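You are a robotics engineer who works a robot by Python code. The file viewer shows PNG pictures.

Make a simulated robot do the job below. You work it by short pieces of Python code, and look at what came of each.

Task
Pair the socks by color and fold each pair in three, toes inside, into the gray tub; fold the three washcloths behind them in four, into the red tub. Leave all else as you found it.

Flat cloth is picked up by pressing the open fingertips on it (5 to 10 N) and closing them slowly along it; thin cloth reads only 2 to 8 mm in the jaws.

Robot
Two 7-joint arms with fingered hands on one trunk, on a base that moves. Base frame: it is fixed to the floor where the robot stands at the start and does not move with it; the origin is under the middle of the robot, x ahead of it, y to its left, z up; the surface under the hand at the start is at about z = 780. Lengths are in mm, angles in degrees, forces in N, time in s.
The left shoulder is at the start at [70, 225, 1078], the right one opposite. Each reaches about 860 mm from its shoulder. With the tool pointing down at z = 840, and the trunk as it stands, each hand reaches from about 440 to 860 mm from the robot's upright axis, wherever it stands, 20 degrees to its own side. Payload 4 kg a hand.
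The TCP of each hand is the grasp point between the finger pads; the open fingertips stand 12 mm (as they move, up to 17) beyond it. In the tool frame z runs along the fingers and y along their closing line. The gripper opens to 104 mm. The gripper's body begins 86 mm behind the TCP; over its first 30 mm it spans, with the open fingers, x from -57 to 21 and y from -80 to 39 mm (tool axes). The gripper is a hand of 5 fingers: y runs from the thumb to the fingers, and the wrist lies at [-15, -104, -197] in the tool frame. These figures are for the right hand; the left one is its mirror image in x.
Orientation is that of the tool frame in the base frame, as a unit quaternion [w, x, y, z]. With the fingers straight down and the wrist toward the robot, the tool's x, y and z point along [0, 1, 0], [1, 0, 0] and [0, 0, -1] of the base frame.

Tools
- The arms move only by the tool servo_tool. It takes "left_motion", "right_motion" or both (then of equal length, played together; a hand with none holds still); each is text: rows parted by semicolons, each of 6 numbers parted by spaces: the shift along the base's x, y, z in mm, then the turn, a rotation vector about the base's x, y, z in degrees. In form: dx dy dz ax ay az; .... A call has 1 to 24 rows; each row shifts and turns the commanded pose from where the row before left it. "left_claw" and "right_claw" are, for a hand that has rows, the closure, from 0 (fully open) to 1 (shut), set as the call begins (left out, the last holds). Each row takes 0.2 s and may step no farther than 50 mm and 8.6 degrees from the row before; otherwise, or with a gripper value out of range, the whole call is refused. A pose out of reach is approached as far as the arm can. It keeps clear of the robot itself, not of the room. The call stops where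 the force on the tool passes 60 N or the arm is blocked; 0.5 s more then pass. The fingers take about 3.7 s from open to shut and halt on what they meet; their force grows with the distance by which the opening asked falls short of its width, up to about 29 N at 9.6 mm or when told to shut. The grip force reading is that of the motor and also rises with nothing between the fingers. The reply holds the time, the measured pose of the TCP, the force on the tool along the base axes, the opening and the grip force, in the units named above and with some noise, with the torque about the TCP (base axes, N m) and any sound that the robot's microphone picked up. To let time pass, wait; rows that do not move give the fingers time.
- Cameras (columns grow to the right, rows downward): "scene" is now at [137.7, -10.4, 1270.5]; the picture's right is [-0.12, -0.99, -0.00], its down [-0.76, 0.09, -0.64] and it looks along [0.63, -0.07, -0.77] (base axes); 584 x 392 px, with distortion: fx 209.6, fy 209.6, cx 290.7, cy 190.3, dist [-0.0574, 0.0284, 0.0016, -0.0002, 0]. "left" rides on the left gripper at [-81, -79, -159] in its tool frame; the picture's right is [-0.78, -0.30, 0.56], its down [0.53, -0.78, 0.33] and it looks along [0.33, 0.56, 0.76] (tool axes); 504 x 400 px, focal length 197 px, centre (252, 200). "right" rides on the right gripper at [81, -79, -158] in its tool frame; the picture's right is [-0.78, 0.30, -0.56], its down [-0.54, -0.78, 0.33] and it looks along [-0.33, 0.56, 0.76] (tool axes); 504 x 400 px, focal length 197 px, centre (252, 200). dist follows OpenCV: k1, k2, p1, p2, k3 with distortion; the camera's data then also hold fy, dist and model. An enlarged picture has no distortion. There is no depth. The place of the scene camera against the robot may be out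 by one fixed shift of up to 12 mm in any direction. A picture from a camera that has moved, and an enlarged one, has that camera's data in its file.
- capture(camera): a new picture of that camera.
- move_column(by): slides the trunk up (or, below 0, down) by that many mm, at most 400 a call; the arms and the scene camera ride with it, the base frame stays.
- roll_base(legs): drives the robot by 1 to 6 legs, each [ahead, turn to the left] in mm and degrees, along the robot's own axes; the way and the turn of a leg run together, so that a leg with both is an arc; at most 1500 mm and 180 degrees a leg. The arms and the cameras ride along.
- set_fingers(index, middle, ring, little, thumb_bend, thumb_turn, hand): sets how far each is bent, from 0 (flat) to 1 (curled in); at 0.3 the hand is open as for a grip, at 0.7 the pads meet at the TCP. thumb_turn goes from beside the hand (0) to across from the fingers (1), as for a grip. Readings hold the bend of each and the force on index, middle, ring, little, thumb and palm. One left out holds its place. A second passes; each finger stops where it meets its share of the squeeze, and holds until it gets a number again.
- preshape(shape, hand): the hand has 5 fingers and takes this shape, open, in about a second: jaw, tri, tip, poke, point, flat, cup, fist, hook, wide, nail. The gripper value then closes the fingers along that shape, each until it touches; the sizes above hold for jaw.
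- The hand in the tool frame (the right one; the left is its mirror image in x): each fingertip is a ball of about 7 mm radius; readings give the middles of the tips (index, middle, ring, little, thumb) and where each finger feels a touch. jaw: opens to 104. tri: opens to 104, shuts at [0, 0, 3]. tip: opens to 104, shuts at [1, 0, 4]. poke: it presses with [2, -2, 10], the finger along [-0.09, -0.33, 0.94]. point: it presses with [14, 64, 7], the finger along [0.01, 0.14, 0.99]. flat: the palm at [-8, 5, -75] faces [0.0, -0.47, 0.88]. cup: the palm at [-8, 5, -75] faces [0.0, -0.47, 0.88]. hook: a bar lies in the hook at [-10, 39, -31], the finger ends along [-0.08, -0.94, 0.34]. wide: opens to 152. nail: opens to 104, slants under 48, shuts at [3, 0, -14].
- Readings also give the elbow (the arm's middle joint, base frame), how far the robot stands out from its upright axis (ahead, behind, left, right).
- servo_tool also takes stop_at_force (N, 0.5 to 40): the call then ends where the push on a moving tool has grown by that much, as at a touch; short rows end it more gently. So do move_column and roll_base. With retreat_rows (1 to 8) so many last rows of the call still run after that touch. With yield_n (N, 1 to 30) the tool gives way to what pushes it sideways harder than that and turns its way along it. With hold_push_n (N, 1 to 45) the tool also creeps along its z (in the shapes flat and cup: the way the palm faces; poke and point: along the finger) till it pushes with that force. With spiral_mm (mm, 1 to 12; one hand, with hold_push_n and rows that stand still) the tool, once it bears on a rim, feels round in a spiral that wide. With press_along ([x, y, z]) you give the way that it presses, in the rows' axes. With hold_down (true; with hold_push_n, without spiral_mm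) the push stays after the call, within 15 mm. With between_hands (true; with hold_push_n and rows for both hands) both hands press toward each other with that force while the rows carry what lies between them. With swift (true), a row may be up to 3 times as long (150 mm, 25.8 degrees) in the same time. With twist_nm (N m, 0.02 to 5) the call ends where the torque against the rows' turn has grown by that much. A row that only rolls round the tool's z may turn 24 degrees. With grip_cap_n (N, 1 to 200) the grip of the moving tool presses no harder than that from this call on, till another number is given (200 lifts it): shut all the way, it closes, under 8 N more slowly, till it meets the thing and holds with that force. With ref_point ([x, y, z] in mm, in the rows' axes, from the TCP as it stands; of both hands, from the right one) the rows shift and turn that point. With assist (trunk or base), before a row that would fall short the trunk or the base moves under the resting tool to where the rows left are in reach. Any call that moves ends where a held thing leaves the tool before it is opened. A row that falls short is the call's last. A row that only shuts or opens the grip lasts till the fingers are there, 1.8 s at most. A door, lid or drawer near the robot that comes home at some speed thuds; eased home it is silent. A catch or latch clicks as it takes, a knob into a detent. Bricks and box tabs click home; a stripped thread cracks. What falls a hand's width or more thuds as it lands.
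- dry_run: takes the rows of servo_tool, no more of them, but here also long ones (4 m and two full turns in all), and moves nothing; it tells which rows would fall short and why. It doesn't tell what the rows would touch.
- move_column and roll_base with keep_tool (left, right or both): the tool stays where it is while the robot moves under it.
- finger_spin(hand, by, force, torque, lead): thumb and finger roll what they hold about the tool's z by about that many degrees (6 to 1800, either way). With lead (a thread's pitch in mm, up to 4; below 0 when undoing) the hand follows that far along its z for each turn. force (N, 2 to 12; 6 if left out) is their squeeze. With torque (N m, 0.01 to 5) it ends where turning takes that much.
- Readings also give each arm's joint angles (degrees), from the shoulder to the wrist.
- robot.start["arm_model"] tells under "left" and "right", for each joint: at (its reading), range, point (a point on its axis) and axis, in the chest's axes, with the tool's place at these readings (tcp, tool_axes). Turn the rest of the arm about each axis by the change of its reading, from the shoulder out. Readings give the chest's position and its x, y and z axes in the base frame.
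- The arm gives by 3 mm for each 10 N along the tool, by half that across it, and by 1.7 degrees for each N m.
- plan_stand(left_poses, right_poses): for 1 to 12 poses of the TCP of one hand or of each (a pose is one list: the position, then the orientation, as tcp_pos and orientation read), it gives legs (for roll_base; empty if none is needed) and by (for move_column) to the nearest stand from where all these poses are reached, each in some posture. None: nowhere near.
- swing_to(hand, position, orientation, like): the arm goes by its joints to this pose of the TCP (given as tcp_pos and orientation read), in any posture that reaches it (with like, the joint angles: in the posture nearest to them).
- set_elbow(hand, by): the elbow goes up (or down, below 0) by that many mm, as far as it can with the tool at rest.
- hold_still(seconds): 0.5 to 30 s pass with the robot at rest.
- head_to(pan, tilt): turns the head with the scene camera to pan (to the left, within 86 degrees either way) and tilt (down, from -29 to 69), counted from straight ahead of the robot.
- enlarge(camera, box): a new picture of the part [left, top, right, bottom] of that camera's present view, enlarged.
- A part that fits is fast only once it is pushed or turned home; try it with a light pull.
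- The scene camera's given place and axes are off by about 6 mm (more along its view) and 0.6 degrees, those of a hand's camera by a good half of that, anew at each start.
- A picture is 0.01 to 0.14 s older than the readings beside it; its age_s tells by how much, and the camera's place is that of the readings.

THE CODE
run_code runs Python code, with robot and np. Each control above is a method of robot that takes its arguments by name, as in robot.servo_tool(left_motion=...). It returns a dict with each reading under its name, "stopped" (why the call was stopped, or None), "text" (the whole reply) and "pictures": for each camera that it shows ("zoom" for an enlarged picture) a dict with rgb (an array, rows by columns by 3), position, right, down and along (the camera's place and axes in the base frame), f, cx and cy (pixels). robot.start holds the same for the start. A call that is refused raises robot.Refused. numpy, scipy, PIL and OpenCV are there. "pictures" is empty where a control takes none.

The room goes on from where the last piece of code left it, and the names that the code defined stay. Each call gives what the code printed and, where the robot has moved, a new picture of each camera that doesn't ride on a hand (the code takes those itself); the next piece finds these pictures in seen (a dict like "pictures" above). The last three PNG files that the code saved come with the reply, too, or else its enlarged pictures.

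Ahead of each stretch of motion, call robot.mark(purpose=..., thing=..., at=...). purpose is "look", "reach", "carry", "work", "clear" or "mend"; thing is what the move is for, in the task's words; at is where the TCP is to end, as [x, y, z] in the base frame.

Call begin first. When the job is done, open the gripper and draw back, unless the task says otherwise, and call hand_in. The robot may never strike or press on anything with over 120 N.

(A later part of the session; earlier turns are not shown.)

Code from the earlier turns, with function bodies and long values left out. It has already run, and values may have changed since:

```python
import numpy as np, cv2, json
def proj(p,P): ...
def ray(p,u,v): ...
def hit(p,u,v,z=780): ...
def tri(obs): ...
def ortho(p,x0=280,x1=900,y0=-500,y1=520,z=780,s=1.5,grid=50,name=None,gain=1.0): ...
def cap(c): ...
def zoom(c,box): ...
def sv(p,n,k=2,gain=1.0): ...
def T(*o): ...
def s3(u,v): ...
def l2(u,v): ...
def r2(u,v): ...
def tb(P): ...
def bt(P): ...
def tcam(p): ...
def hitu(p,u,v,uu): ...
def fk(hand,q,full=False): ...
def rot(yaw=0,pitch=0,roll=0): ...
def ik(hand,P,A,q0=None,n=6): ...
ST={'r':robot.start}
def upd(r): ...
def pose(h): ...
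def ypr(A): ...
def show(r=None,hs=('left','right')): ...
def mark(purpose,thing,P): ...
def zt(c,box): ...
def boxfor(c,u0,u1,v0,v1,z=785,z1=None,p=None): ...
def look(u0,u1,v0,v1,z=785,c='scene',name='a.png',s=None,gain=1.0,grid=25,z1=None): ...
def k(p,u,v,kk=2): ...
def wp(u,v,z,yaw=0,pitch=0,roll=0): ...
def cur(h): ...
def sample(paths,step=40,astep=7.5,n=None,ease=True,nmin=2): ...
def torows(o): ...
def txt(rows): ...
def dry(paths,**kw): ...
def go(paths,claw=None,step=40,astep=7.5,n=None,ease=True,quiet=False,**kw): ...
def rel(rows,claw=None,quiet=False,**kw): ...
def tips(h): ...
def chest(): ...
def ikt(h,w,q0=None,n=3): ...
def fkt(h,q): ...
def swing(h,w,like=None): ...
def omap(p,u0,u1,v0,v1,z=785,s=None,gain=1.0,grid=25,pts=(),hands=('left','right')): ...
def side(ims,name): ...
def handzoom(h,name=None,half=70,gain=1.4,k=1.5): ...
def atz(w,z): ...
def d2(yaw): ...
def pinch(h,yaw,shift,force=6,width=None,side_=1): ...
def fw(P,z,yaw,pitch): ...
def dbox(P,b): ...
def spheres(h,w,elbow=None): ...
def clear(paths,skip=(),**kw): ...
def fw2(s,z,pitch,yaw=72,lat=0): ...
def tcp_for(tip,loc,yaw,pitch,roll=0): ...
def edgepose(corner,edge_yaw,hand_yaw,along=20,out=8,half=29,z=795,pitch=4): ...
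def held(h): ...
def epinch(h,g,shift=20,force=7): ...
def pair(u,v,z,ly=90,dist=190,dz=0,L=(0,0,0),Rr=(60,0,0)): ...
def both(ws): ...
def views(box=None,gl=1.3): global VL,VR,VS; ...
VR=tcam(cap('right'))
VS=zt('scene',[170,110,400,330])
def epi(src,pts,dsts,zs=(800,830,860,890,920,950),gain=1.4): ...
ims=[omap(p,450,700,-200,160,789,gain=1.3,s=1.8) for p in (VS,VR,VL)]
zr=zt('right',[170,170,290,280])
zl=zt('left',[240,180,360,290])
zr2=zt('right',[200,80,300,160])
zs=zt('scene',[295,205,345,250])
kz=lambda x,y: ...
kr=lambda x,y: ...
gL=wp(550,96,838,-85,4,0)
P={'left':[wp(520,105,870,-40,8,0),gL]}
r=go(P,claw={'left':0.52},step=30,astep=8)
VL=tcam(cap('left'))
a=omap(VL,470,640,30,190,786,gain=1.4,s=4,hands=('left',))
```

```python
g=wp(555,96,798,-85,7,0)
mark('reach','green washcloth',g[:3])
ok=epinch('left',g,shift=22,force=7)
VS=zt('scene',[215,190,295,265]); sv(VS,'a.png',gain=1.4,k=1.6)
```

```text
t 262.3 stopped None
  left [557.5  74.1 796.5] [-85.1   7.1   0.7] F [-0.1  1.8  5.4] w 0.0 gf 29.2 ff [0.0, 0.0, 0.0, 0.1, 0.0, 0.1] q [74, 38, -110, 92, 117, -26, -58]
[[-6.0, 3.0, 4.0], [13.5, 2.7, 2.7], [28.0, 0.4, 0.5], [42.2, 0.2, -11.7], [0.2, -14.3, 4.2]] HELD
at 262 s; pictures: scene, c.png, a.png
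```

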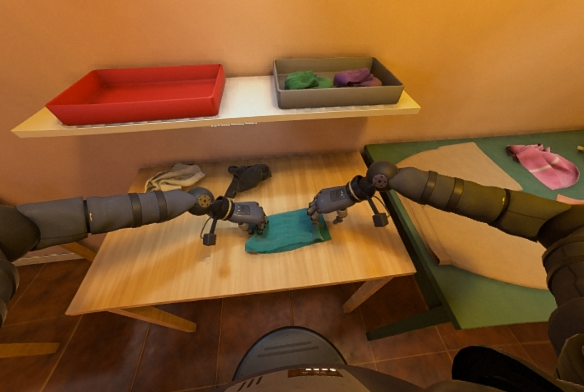

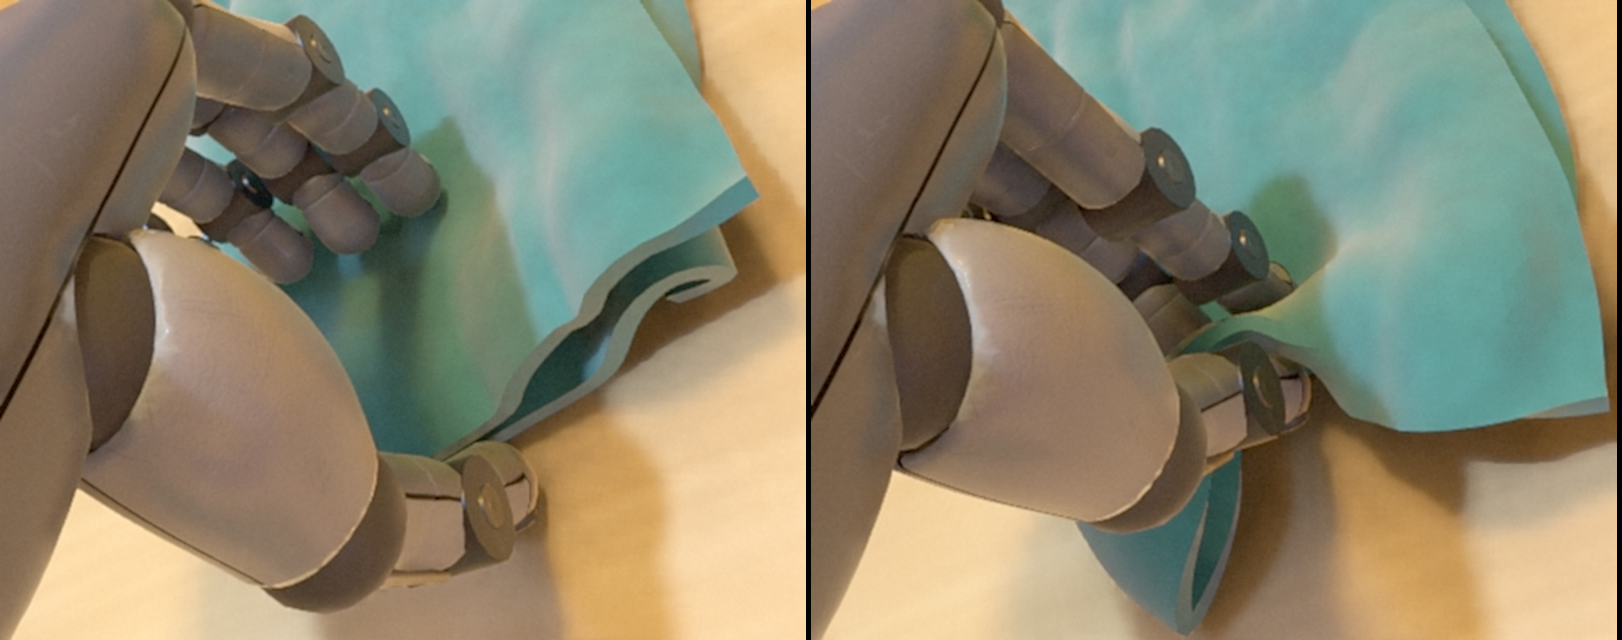

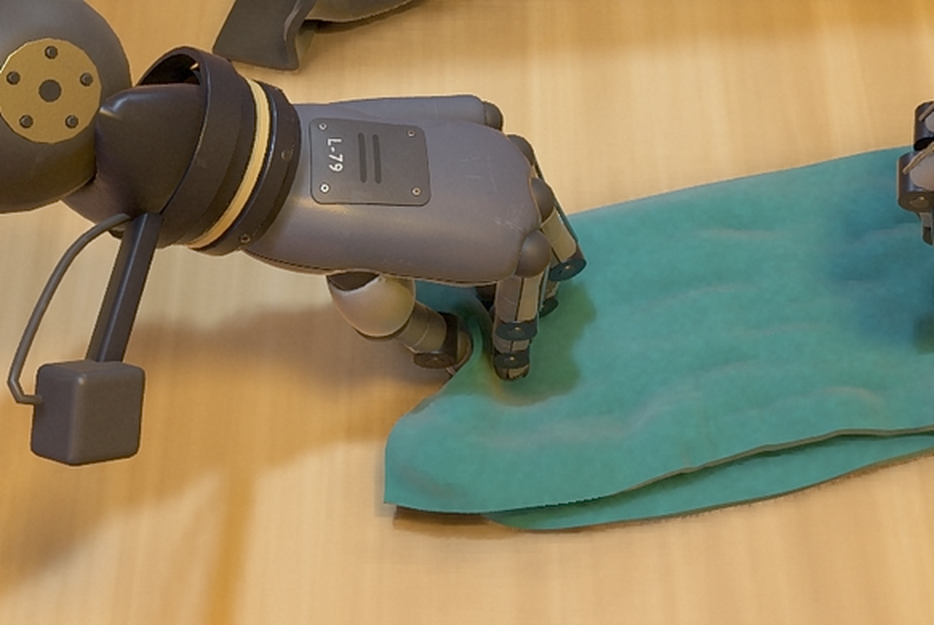

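```python
loc=ST['r']['right_fingertips'][0]; print(loc)
pts=[(518,-112,828),(517,-121,808),(516,-130,796),(515,-151,794.5)]
W=[tcp_for(p,loc,86,-10) for p in pts]
mark('work','green washcloth',W[-1][:3])
r=go({'right':W},step=10)
a=handzoom('right','c.png',half=80,k=1.6,gain=1.7)
mark('clear','green washcloth',[540,-260,880])
r=go({'right':[atz(W[-1],W[-1][2]+25)+np.array([0,-3,0,0,0,0]),wp(535,-270,890,70,0,0)]},step=30)
VS=zt('scene',[220,185,350,270]); sv(VS,'a.png',gain=1.3)
omap(VS,450,700,-200,160,789,gain=1.3,s=2.4).save('b.png')
```

```text
[6.2, 27.6, 4.7]
t 264.8 stopped None
  right [ 519.7 -176.   805. ] [85.7 -9.7  0.3] F [0.6 3.8 2. ] w 43.5 gf 0.0 ff [0.0, 0.0, 0.1, 0.0, 0.0, 0.1] q [56, 54, -81, 103, 85, -55, -43]
t 266.6 stopped None
  right [ 534.9 -271.7  889. ] [70.4 -0.5 -0.4] F [-0.2 -0.3 -0.2] w 42.9 gf 0.1 ff [0.1, 0.1, 0.0, 0.0, 0.1, 0.1] q [57, 73, -73, 106, 104, -51, -49]
at 267 s; pictures: scene, c.png, a.png, b.png
```

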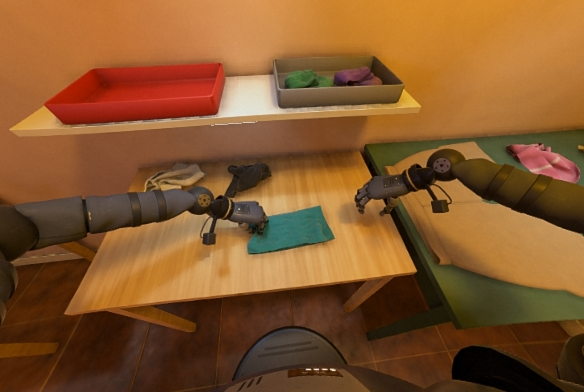

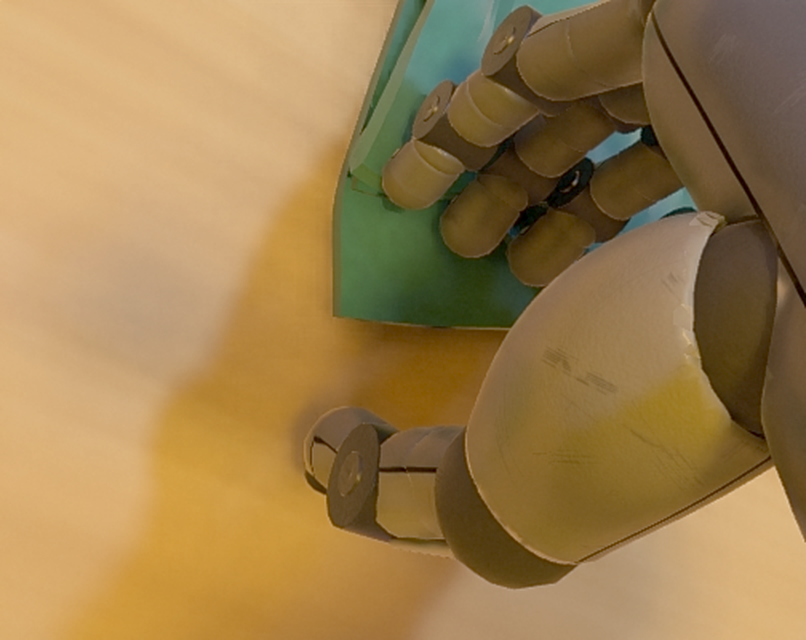

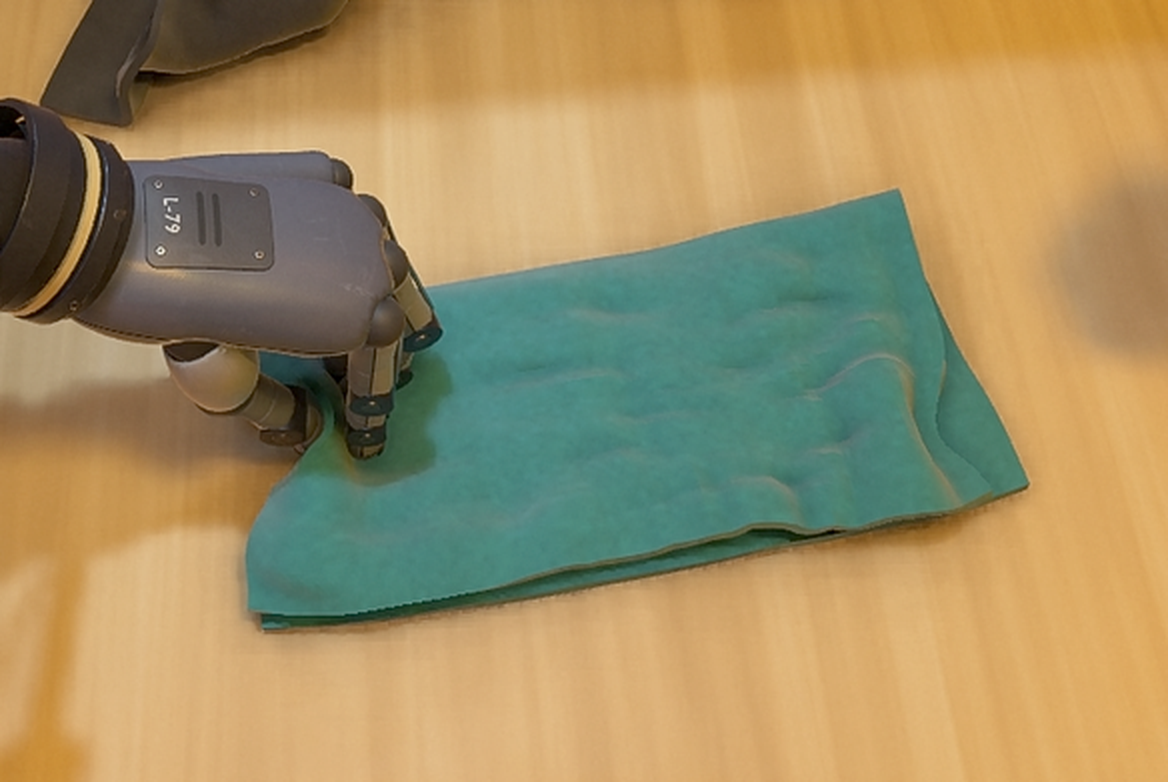

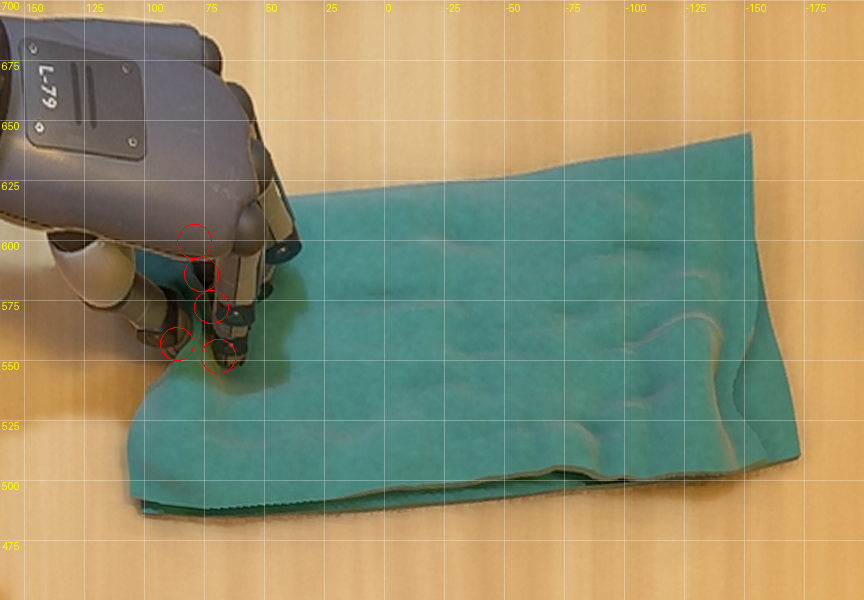

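```python
P={'left':[wp(558,66,822,-85,5,0),wp(560,38,858,-85,-5,0),wp(565,-10,878,-84,-20,0),wp(569,-60,862,-83,-33,0),wp(572,-90,826,-83,-40,0)]}
clear(P); r=robot.dry_run(**{h+'_motion':txt(torows(x)) for h,x in sample(P,18,7.5,None,True).items()}); print(r['text'][:200])
if 'every row is in reach' in r['text']:
    mark('work','green washcloth',P['left'][-1][:3])
    r=go(P,step=18); views([230,170,360,265])
```

```text
left {'shelf': (55, 6), 'table': (32, 8)}
every row is in reach
left fingertips at the last pose, as now bent (base frame): [[520.0, -239.0, 817.0], [540.0, -241.0, 818.0], [554.0, -243.0, 823.0], [567.0, -254.0, 831.0], [528.0, -227.0, 828.0
t 269.8 stopped None
  left [570.8 -90.7 823.2] [-83.  -40.3  -0.4] F [ 0.1  0.2 -0.8] w 0.0 gf 28.6 ff [0.0, 0.0, 0.0, 0.1, 0.0, 0.1] q [78, -18, -110, 46, 92, -74, -18]
at 270 s; pictures: scene, a.png, b.png, c.png
```

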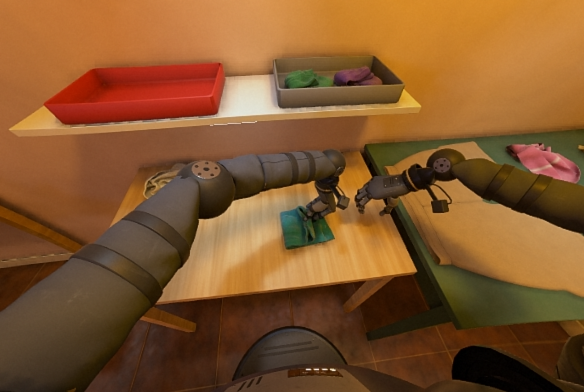

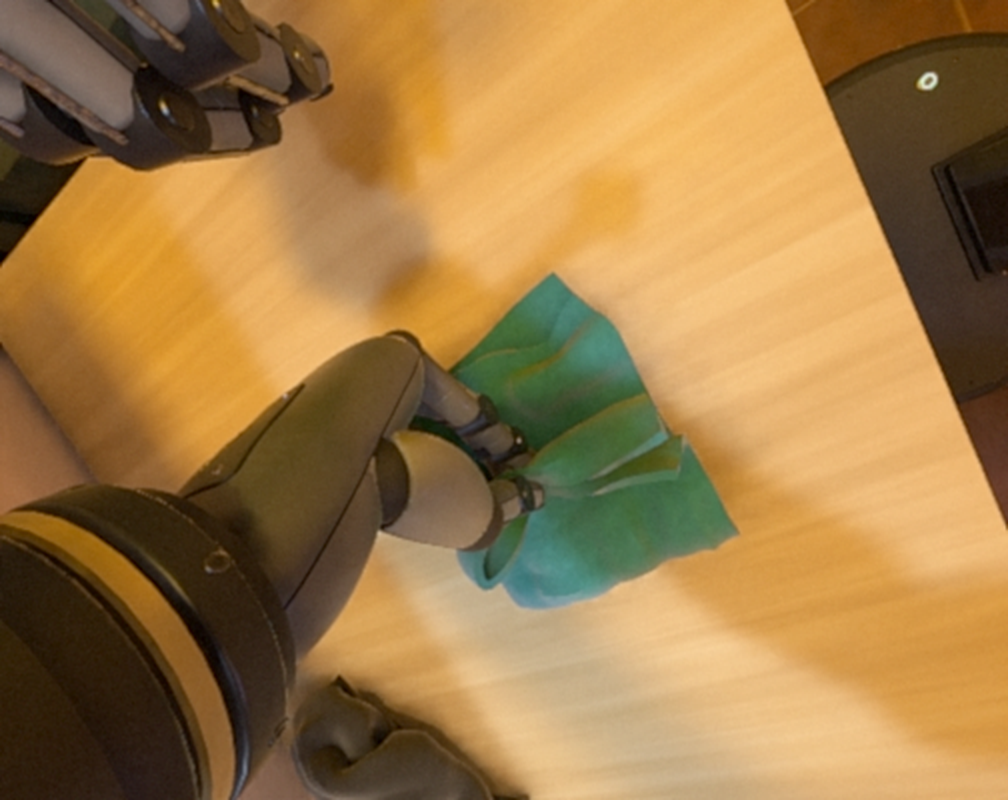

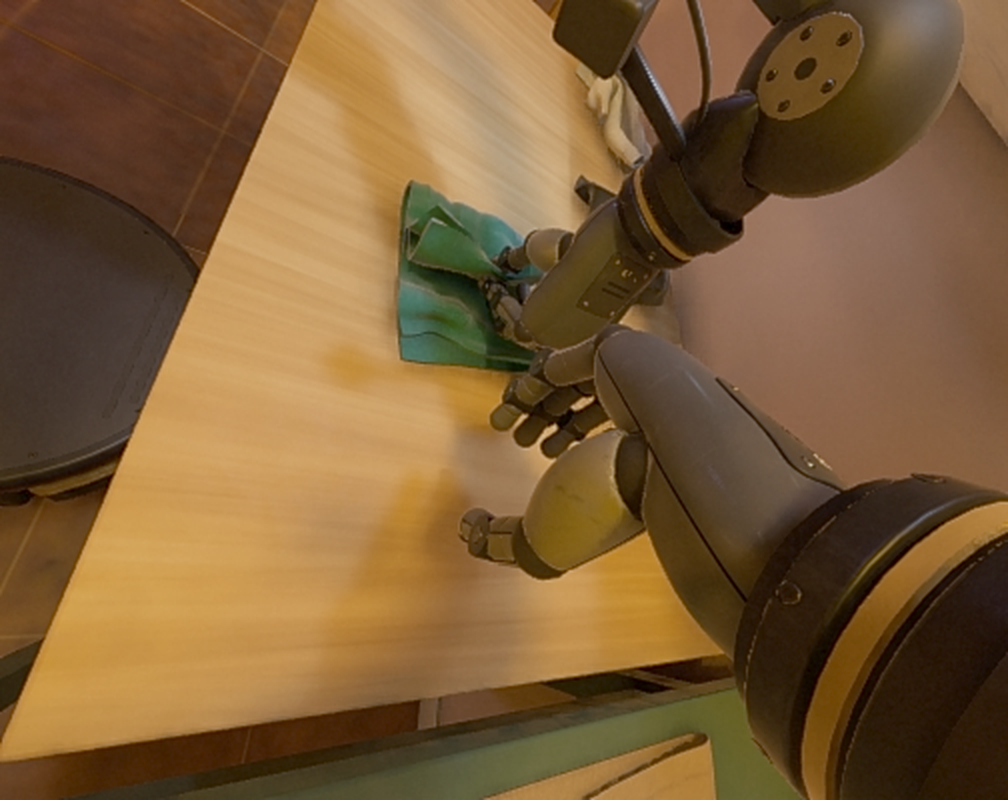

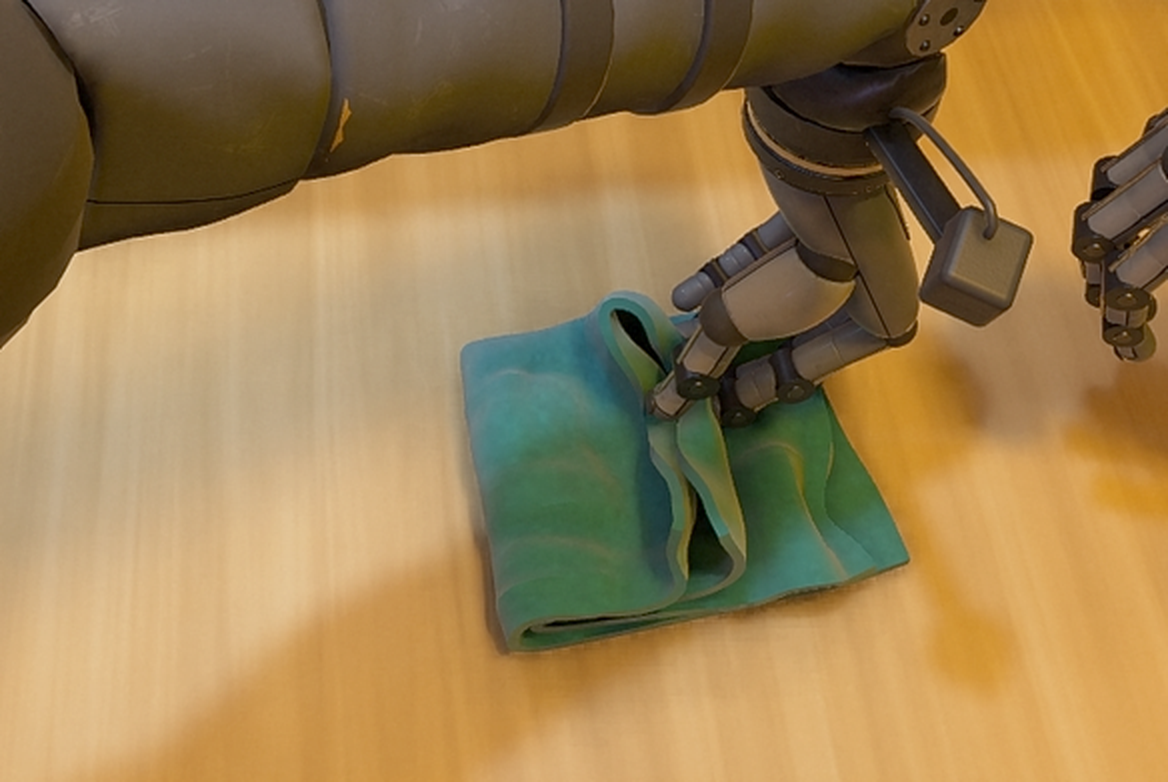

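```python
side([omap(p,460,680,-200,30,790,gain=1.4,s=3,hands=('left',)) for p in (VS,VL)],'a.png')
T(k(VS,672,535),k(VL,684,436),k(VR,441,206)); T(k(VS,736,556),k(VL,668,436),k(VR,432,220)); T(k(VS,909,563),k(VL,553,273),k(VR,401,359)); T(k(VS,622,293),k(VL,487,588))
zl=zt('left',[220,150,390,310]); sv(zl,'b.png',gain=1.6)
```

```text
[498. -79. 851.] [array([7.7, 1.6]), array([-4.4, 10.8]), array([-3.4, -0.4])]
[495. -92. 850.] [array([-5.6, -6.5]), array([-0.6, -6.6]), array([-1.9, -1.3])]
[ 510. -169.  787.] [array([-4.7,  0.6]), array([-1.6, -4.1]), array([ 0.3, -0.5])]
[584. -67. 875.] [array([0.7, 6. ]), array([-4.9,  3.8])]
at 270 s; pictures: a.png, b.png
```

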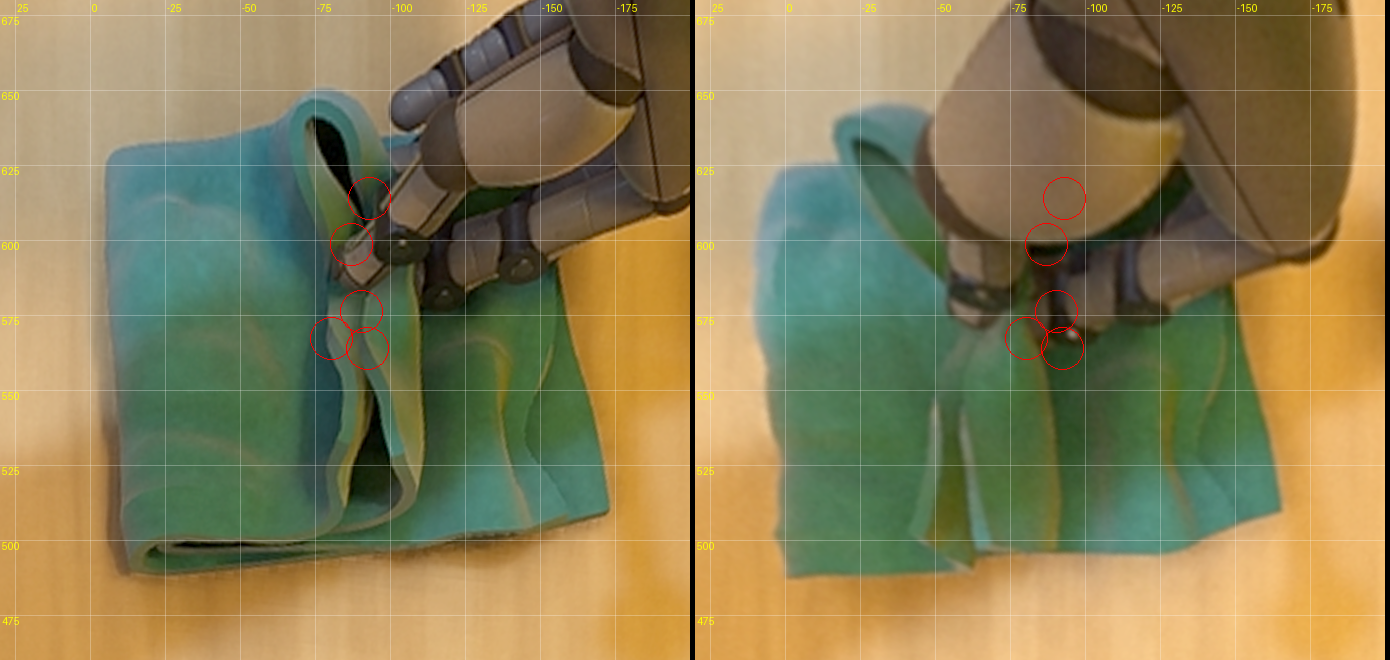

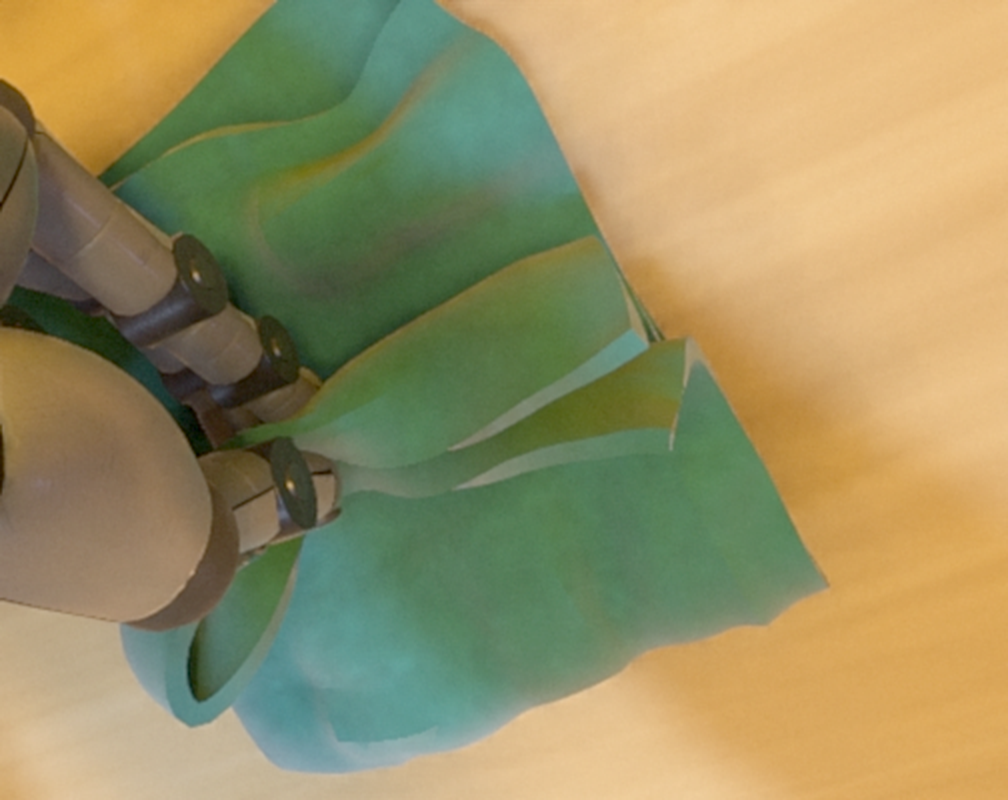

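```python
mark('work','green washcloth',[575,-165,815])
r=go({'left':[wp(573,-100,824,-83,-33,0)]},n=2,quiet=True)
th=lambda w:[0,-(w/2+7.5),3]
W=[tcp_for((570,-86,832),th(12),-83,-24),tcp_for((570,-85,840),th(35),-83,-12),tcp_for((570,-86,845),th(54),-83,0)]
r=go({'left':W},claw={'left':0.45},n=10,quiet=True); print(r['left_grip_width'],r['left_fingertips'][4])
a=sv(zt('scene',[265,190,345,260]),'a.png',gain=1.4,k=1.4)
loc=r['left_fingertips'][4]
W=[tcp_for((573,-108,842),loc,-83,5),tcp_for((576,-126,827),loc,-83,9),tcp_for((578,-137,809),loc,-83,12)]
r=go({'left':W},step=11)
b=sv(zt('scene',[265,190,345,260]),'a.png',gain=1.4,k=1.4); side([a,b],'a.png')
handzoom('left','b.png',half=110,k=1.8,gain=1.5)
```

```text
56.6 [1.1, -37.9, 2.9]
t 275.3 stopped None
  left [ 581.5 -173.3  820. ] [-83.1  12.1   0.2] F [-0.1  0.2  0. ] w 56.6 gf 0.1 ff [0.0, 0.0, 0.0, 0.0, 0.0, 0.1] q [59, 4, -84, 68, 83, -37, -31]
at 275 s; pictures: scene, a.png, b.png
```

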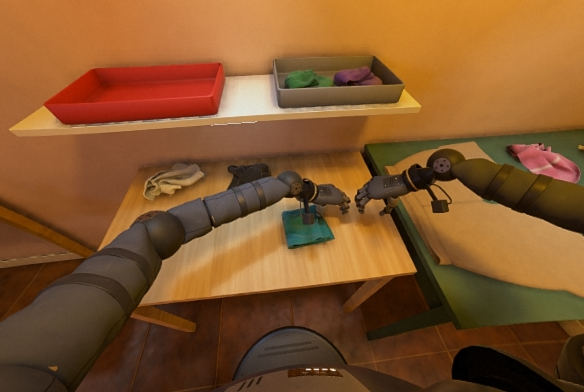

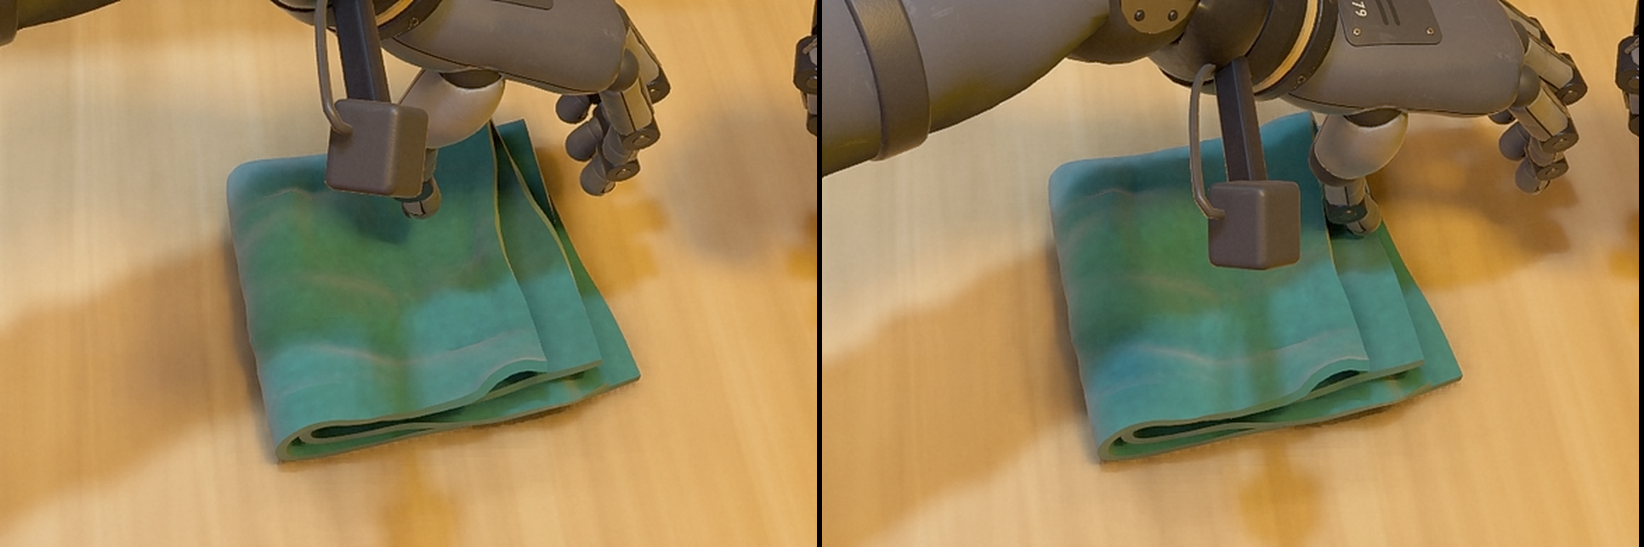

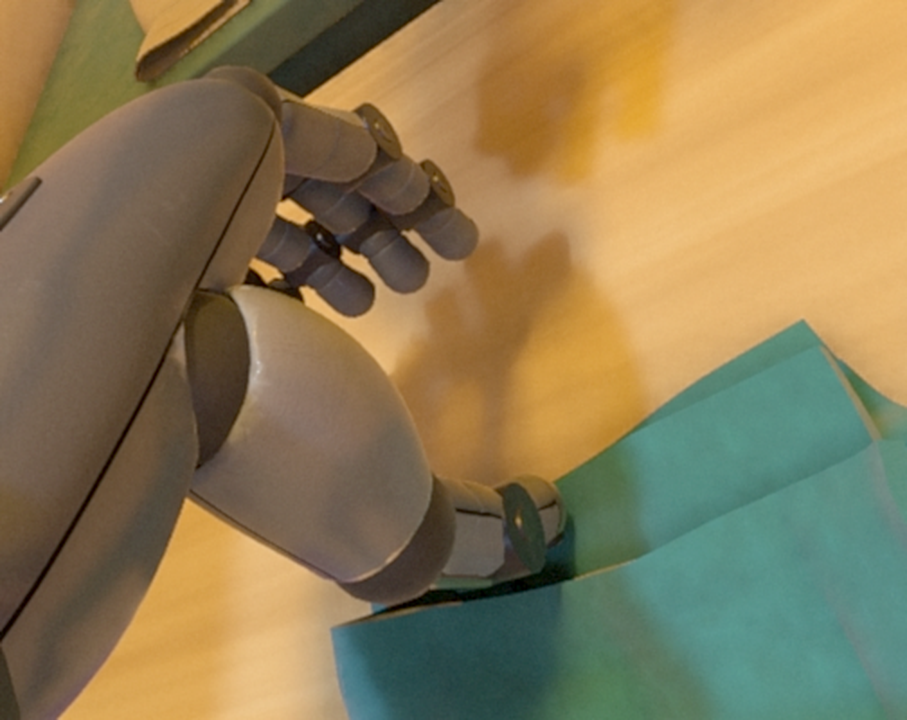

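```python
VS=zt('scene',[270,195,345,255]); VL=tcam(cap('left')); VR=zt('right',[170,70,300,200])
side([omap(p,460,680,-200,20,z,gain=1.4,s=2.9,hands=('left',)) for p,z in ((VS,785),(VS,805),(VL,800))],'a.png')
sv(VR,'b.png',gain=1.7); sv(VS,'c.png',gain=1.4)
```

```text
at 275 s; pictures: a.png, b.png, c.png
```

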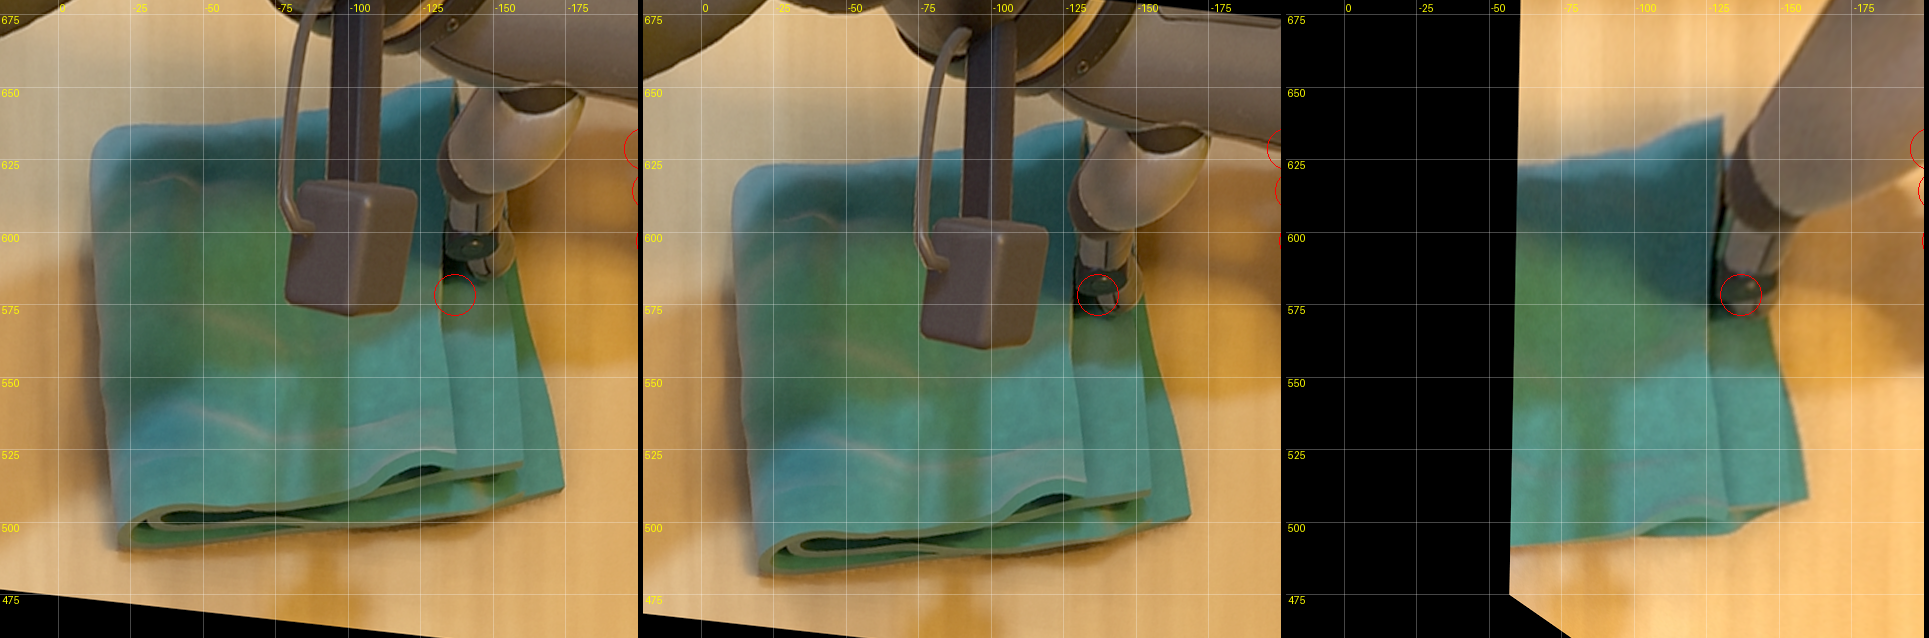

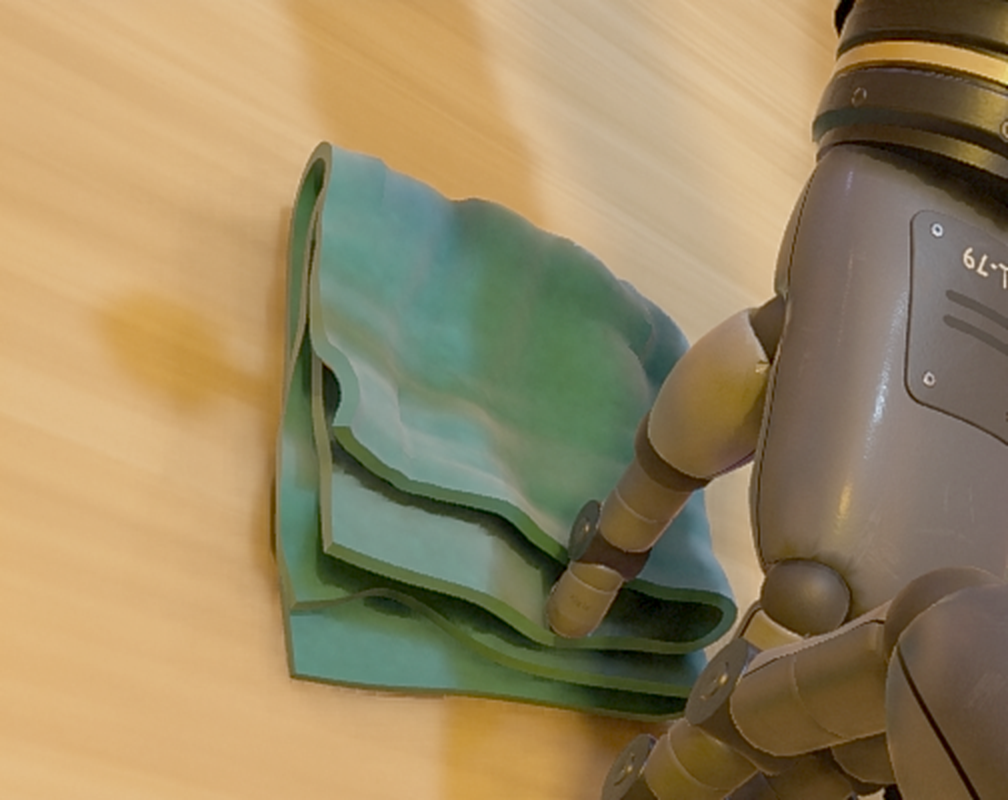

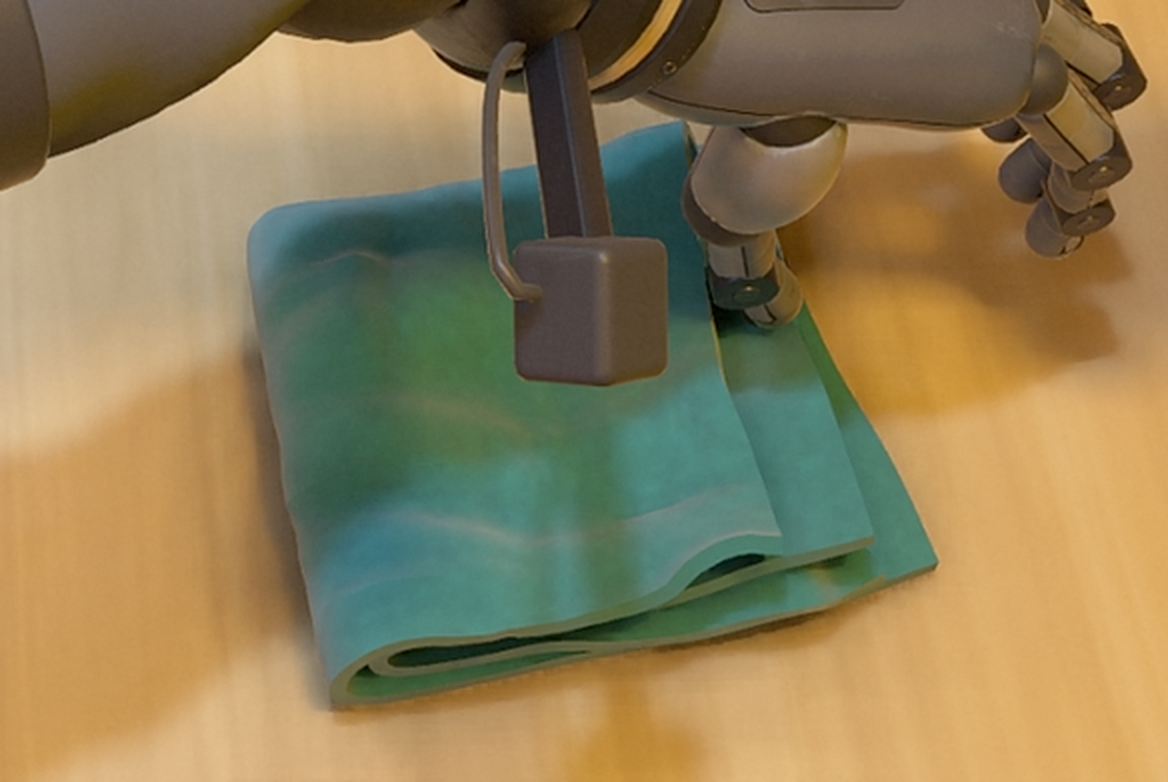

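```python
fl=ST['r']['left_fingertips']; print(fl); loc=fl[0]
A=tcp_for((543,-58,806),loc,-84,9); B=tcp_for((545,-80,805),loc,-84,10)
print(A.round(1),B.round(1))
mark('reach','green washcloth',A[:3])
r=go({'left':[wp(578,-165,850,-83,12,0),wp(555,-50,858,-84,10,0),atz(A,A[2]+22)]},step=32,quiet=True)
a=handzoom('left','c.png',half=110,k=1.6,gain=1.5)
mark('work','green washcloth',B[:3])
r=go({'left':[A,B]},step=8,ease=False)
b=handzoom('left','c.png',half=110,k=1.6,gain=1.5); side([a,b],'c.png')
VS=zt('scene',[270,195,345,255]); VL=tcam(cap('left')); VR=zt('right',[170,70,300,200])
side([omap(p,460,680,-200,20,z,gain=1.4,s=2.9,hands=('left',)) for p,z in ((VS,785),(VS,805),(VL,790))],'a.png'); sv(VR,'b.png',gain=1.7)
```

```text
[[-5.5, 35.6, 4.3], [11.3, 34.9, 3.6], [28.7, 36.4, 0.0], [43.4, 37.8, -11.7], [1.1, -37.9, 2.9]]
[544.7 -21.8 804.7 -84.    9.    0. ] [546.7 -43.8 803.1 -84.   10.    0. ]
t 279.0 stopped None
  left [547.2 -44.4 804. ] [-84.2  10.    0.2] F [-1.   0.8  1.8] w 56.6 gf 0.0 ff [0.0, 0.1, 0.1, 0.1, 0.1, 0.0] q [56, 25, -85, 89, 83, -37, -33]
at 279 s; pictures: scene, c.png, a.png, b.png
```

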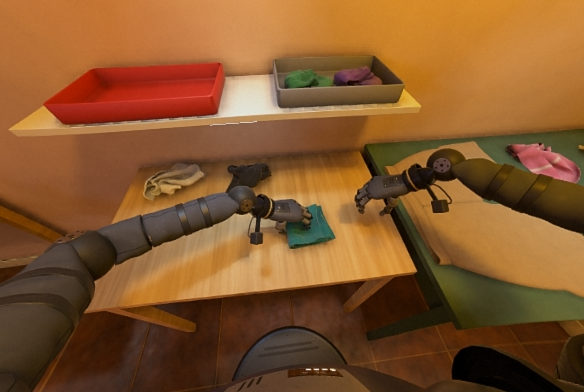

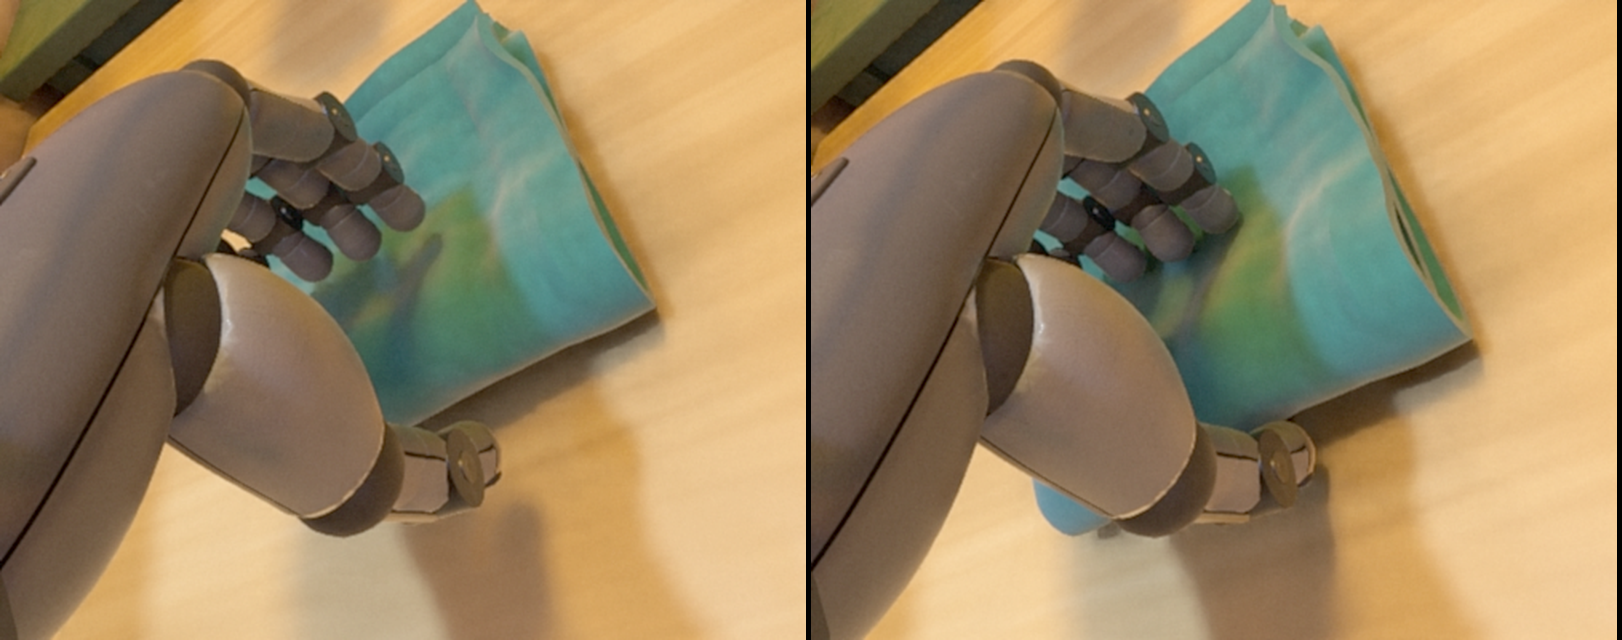

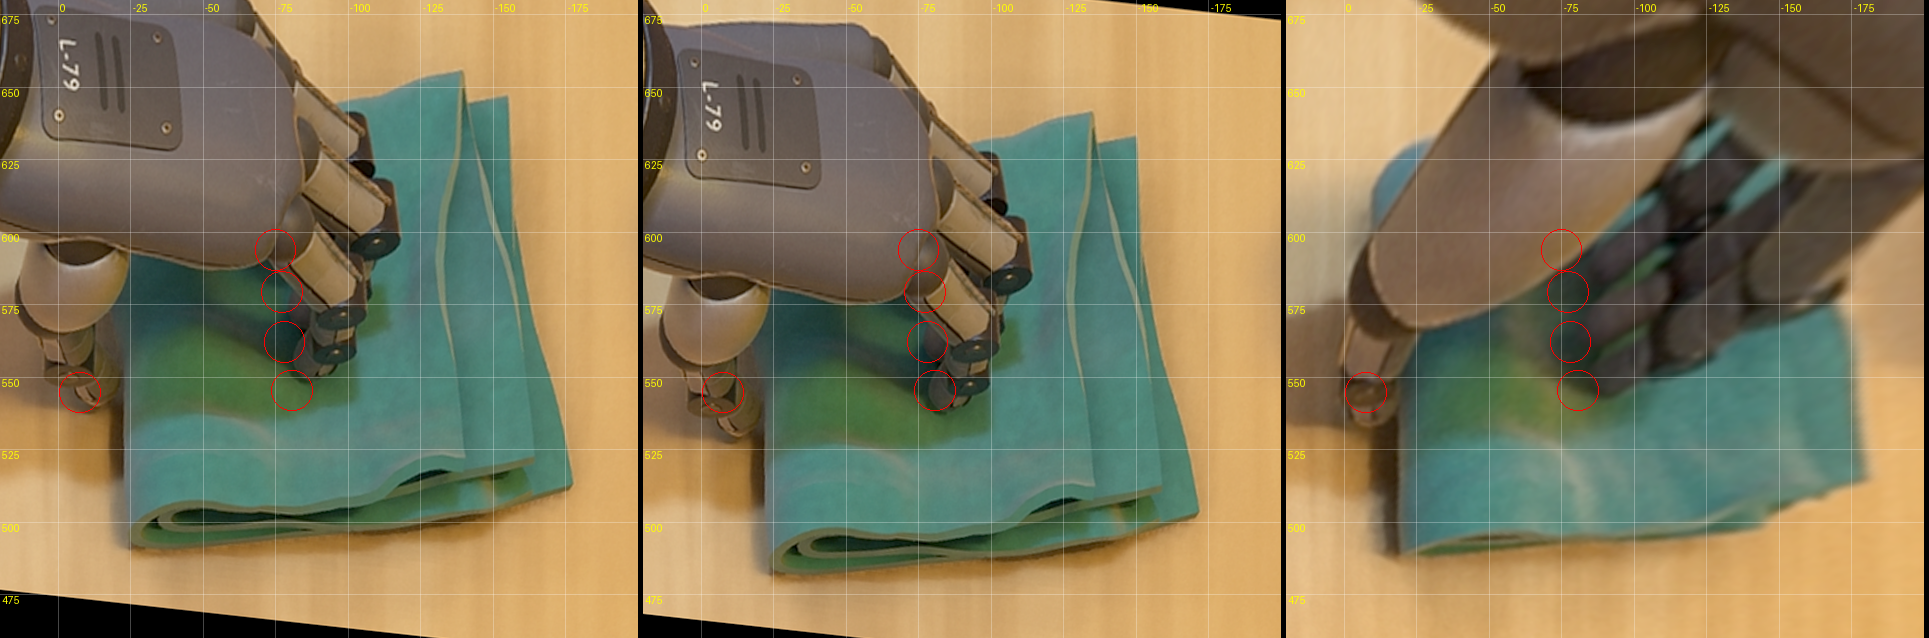

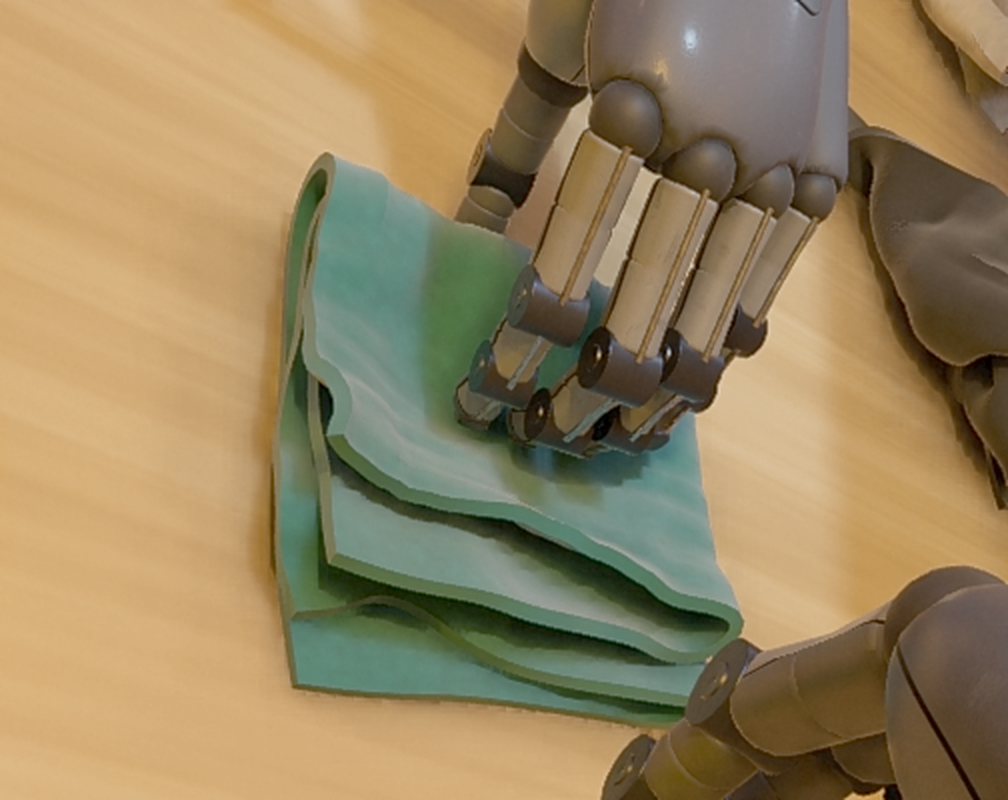

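```python
g=wp(548,-45,799,-84,10.5,0)
mark('reach','green washcloth',[550,-69,799])
ok=epinch('left',g,shift=24,force=8)
VS=zt('scene',[265,195,345,255]); sv(VS,'a.png',gain=1.4,k=1.6); VR=zt('right',[170,70,300,200]); sv(VR,'b.png',gain=1.7)
```

```text
t 283.8 stopped None
  left [551.3 -70.2 800.6] [-84.1  10.8  -0.2] F [2.  0.1 8.5] w 6.7 gf 29.3 ff [0.1, 0.0, 0.1, 0.0, 0.0, 0.1] q [56, 21, -85, 85, 83, -37, -33]
[[-9.5, 10.0, 4.0], [12.8, 10.4, 3.4], [27.0, 7.7, 1.0], [40.9, 5.6, -12.9], [-1.0, -14.1, 2.6]] HELD
at 284 s; pictures: scene, c.png, a.png, b.png
```

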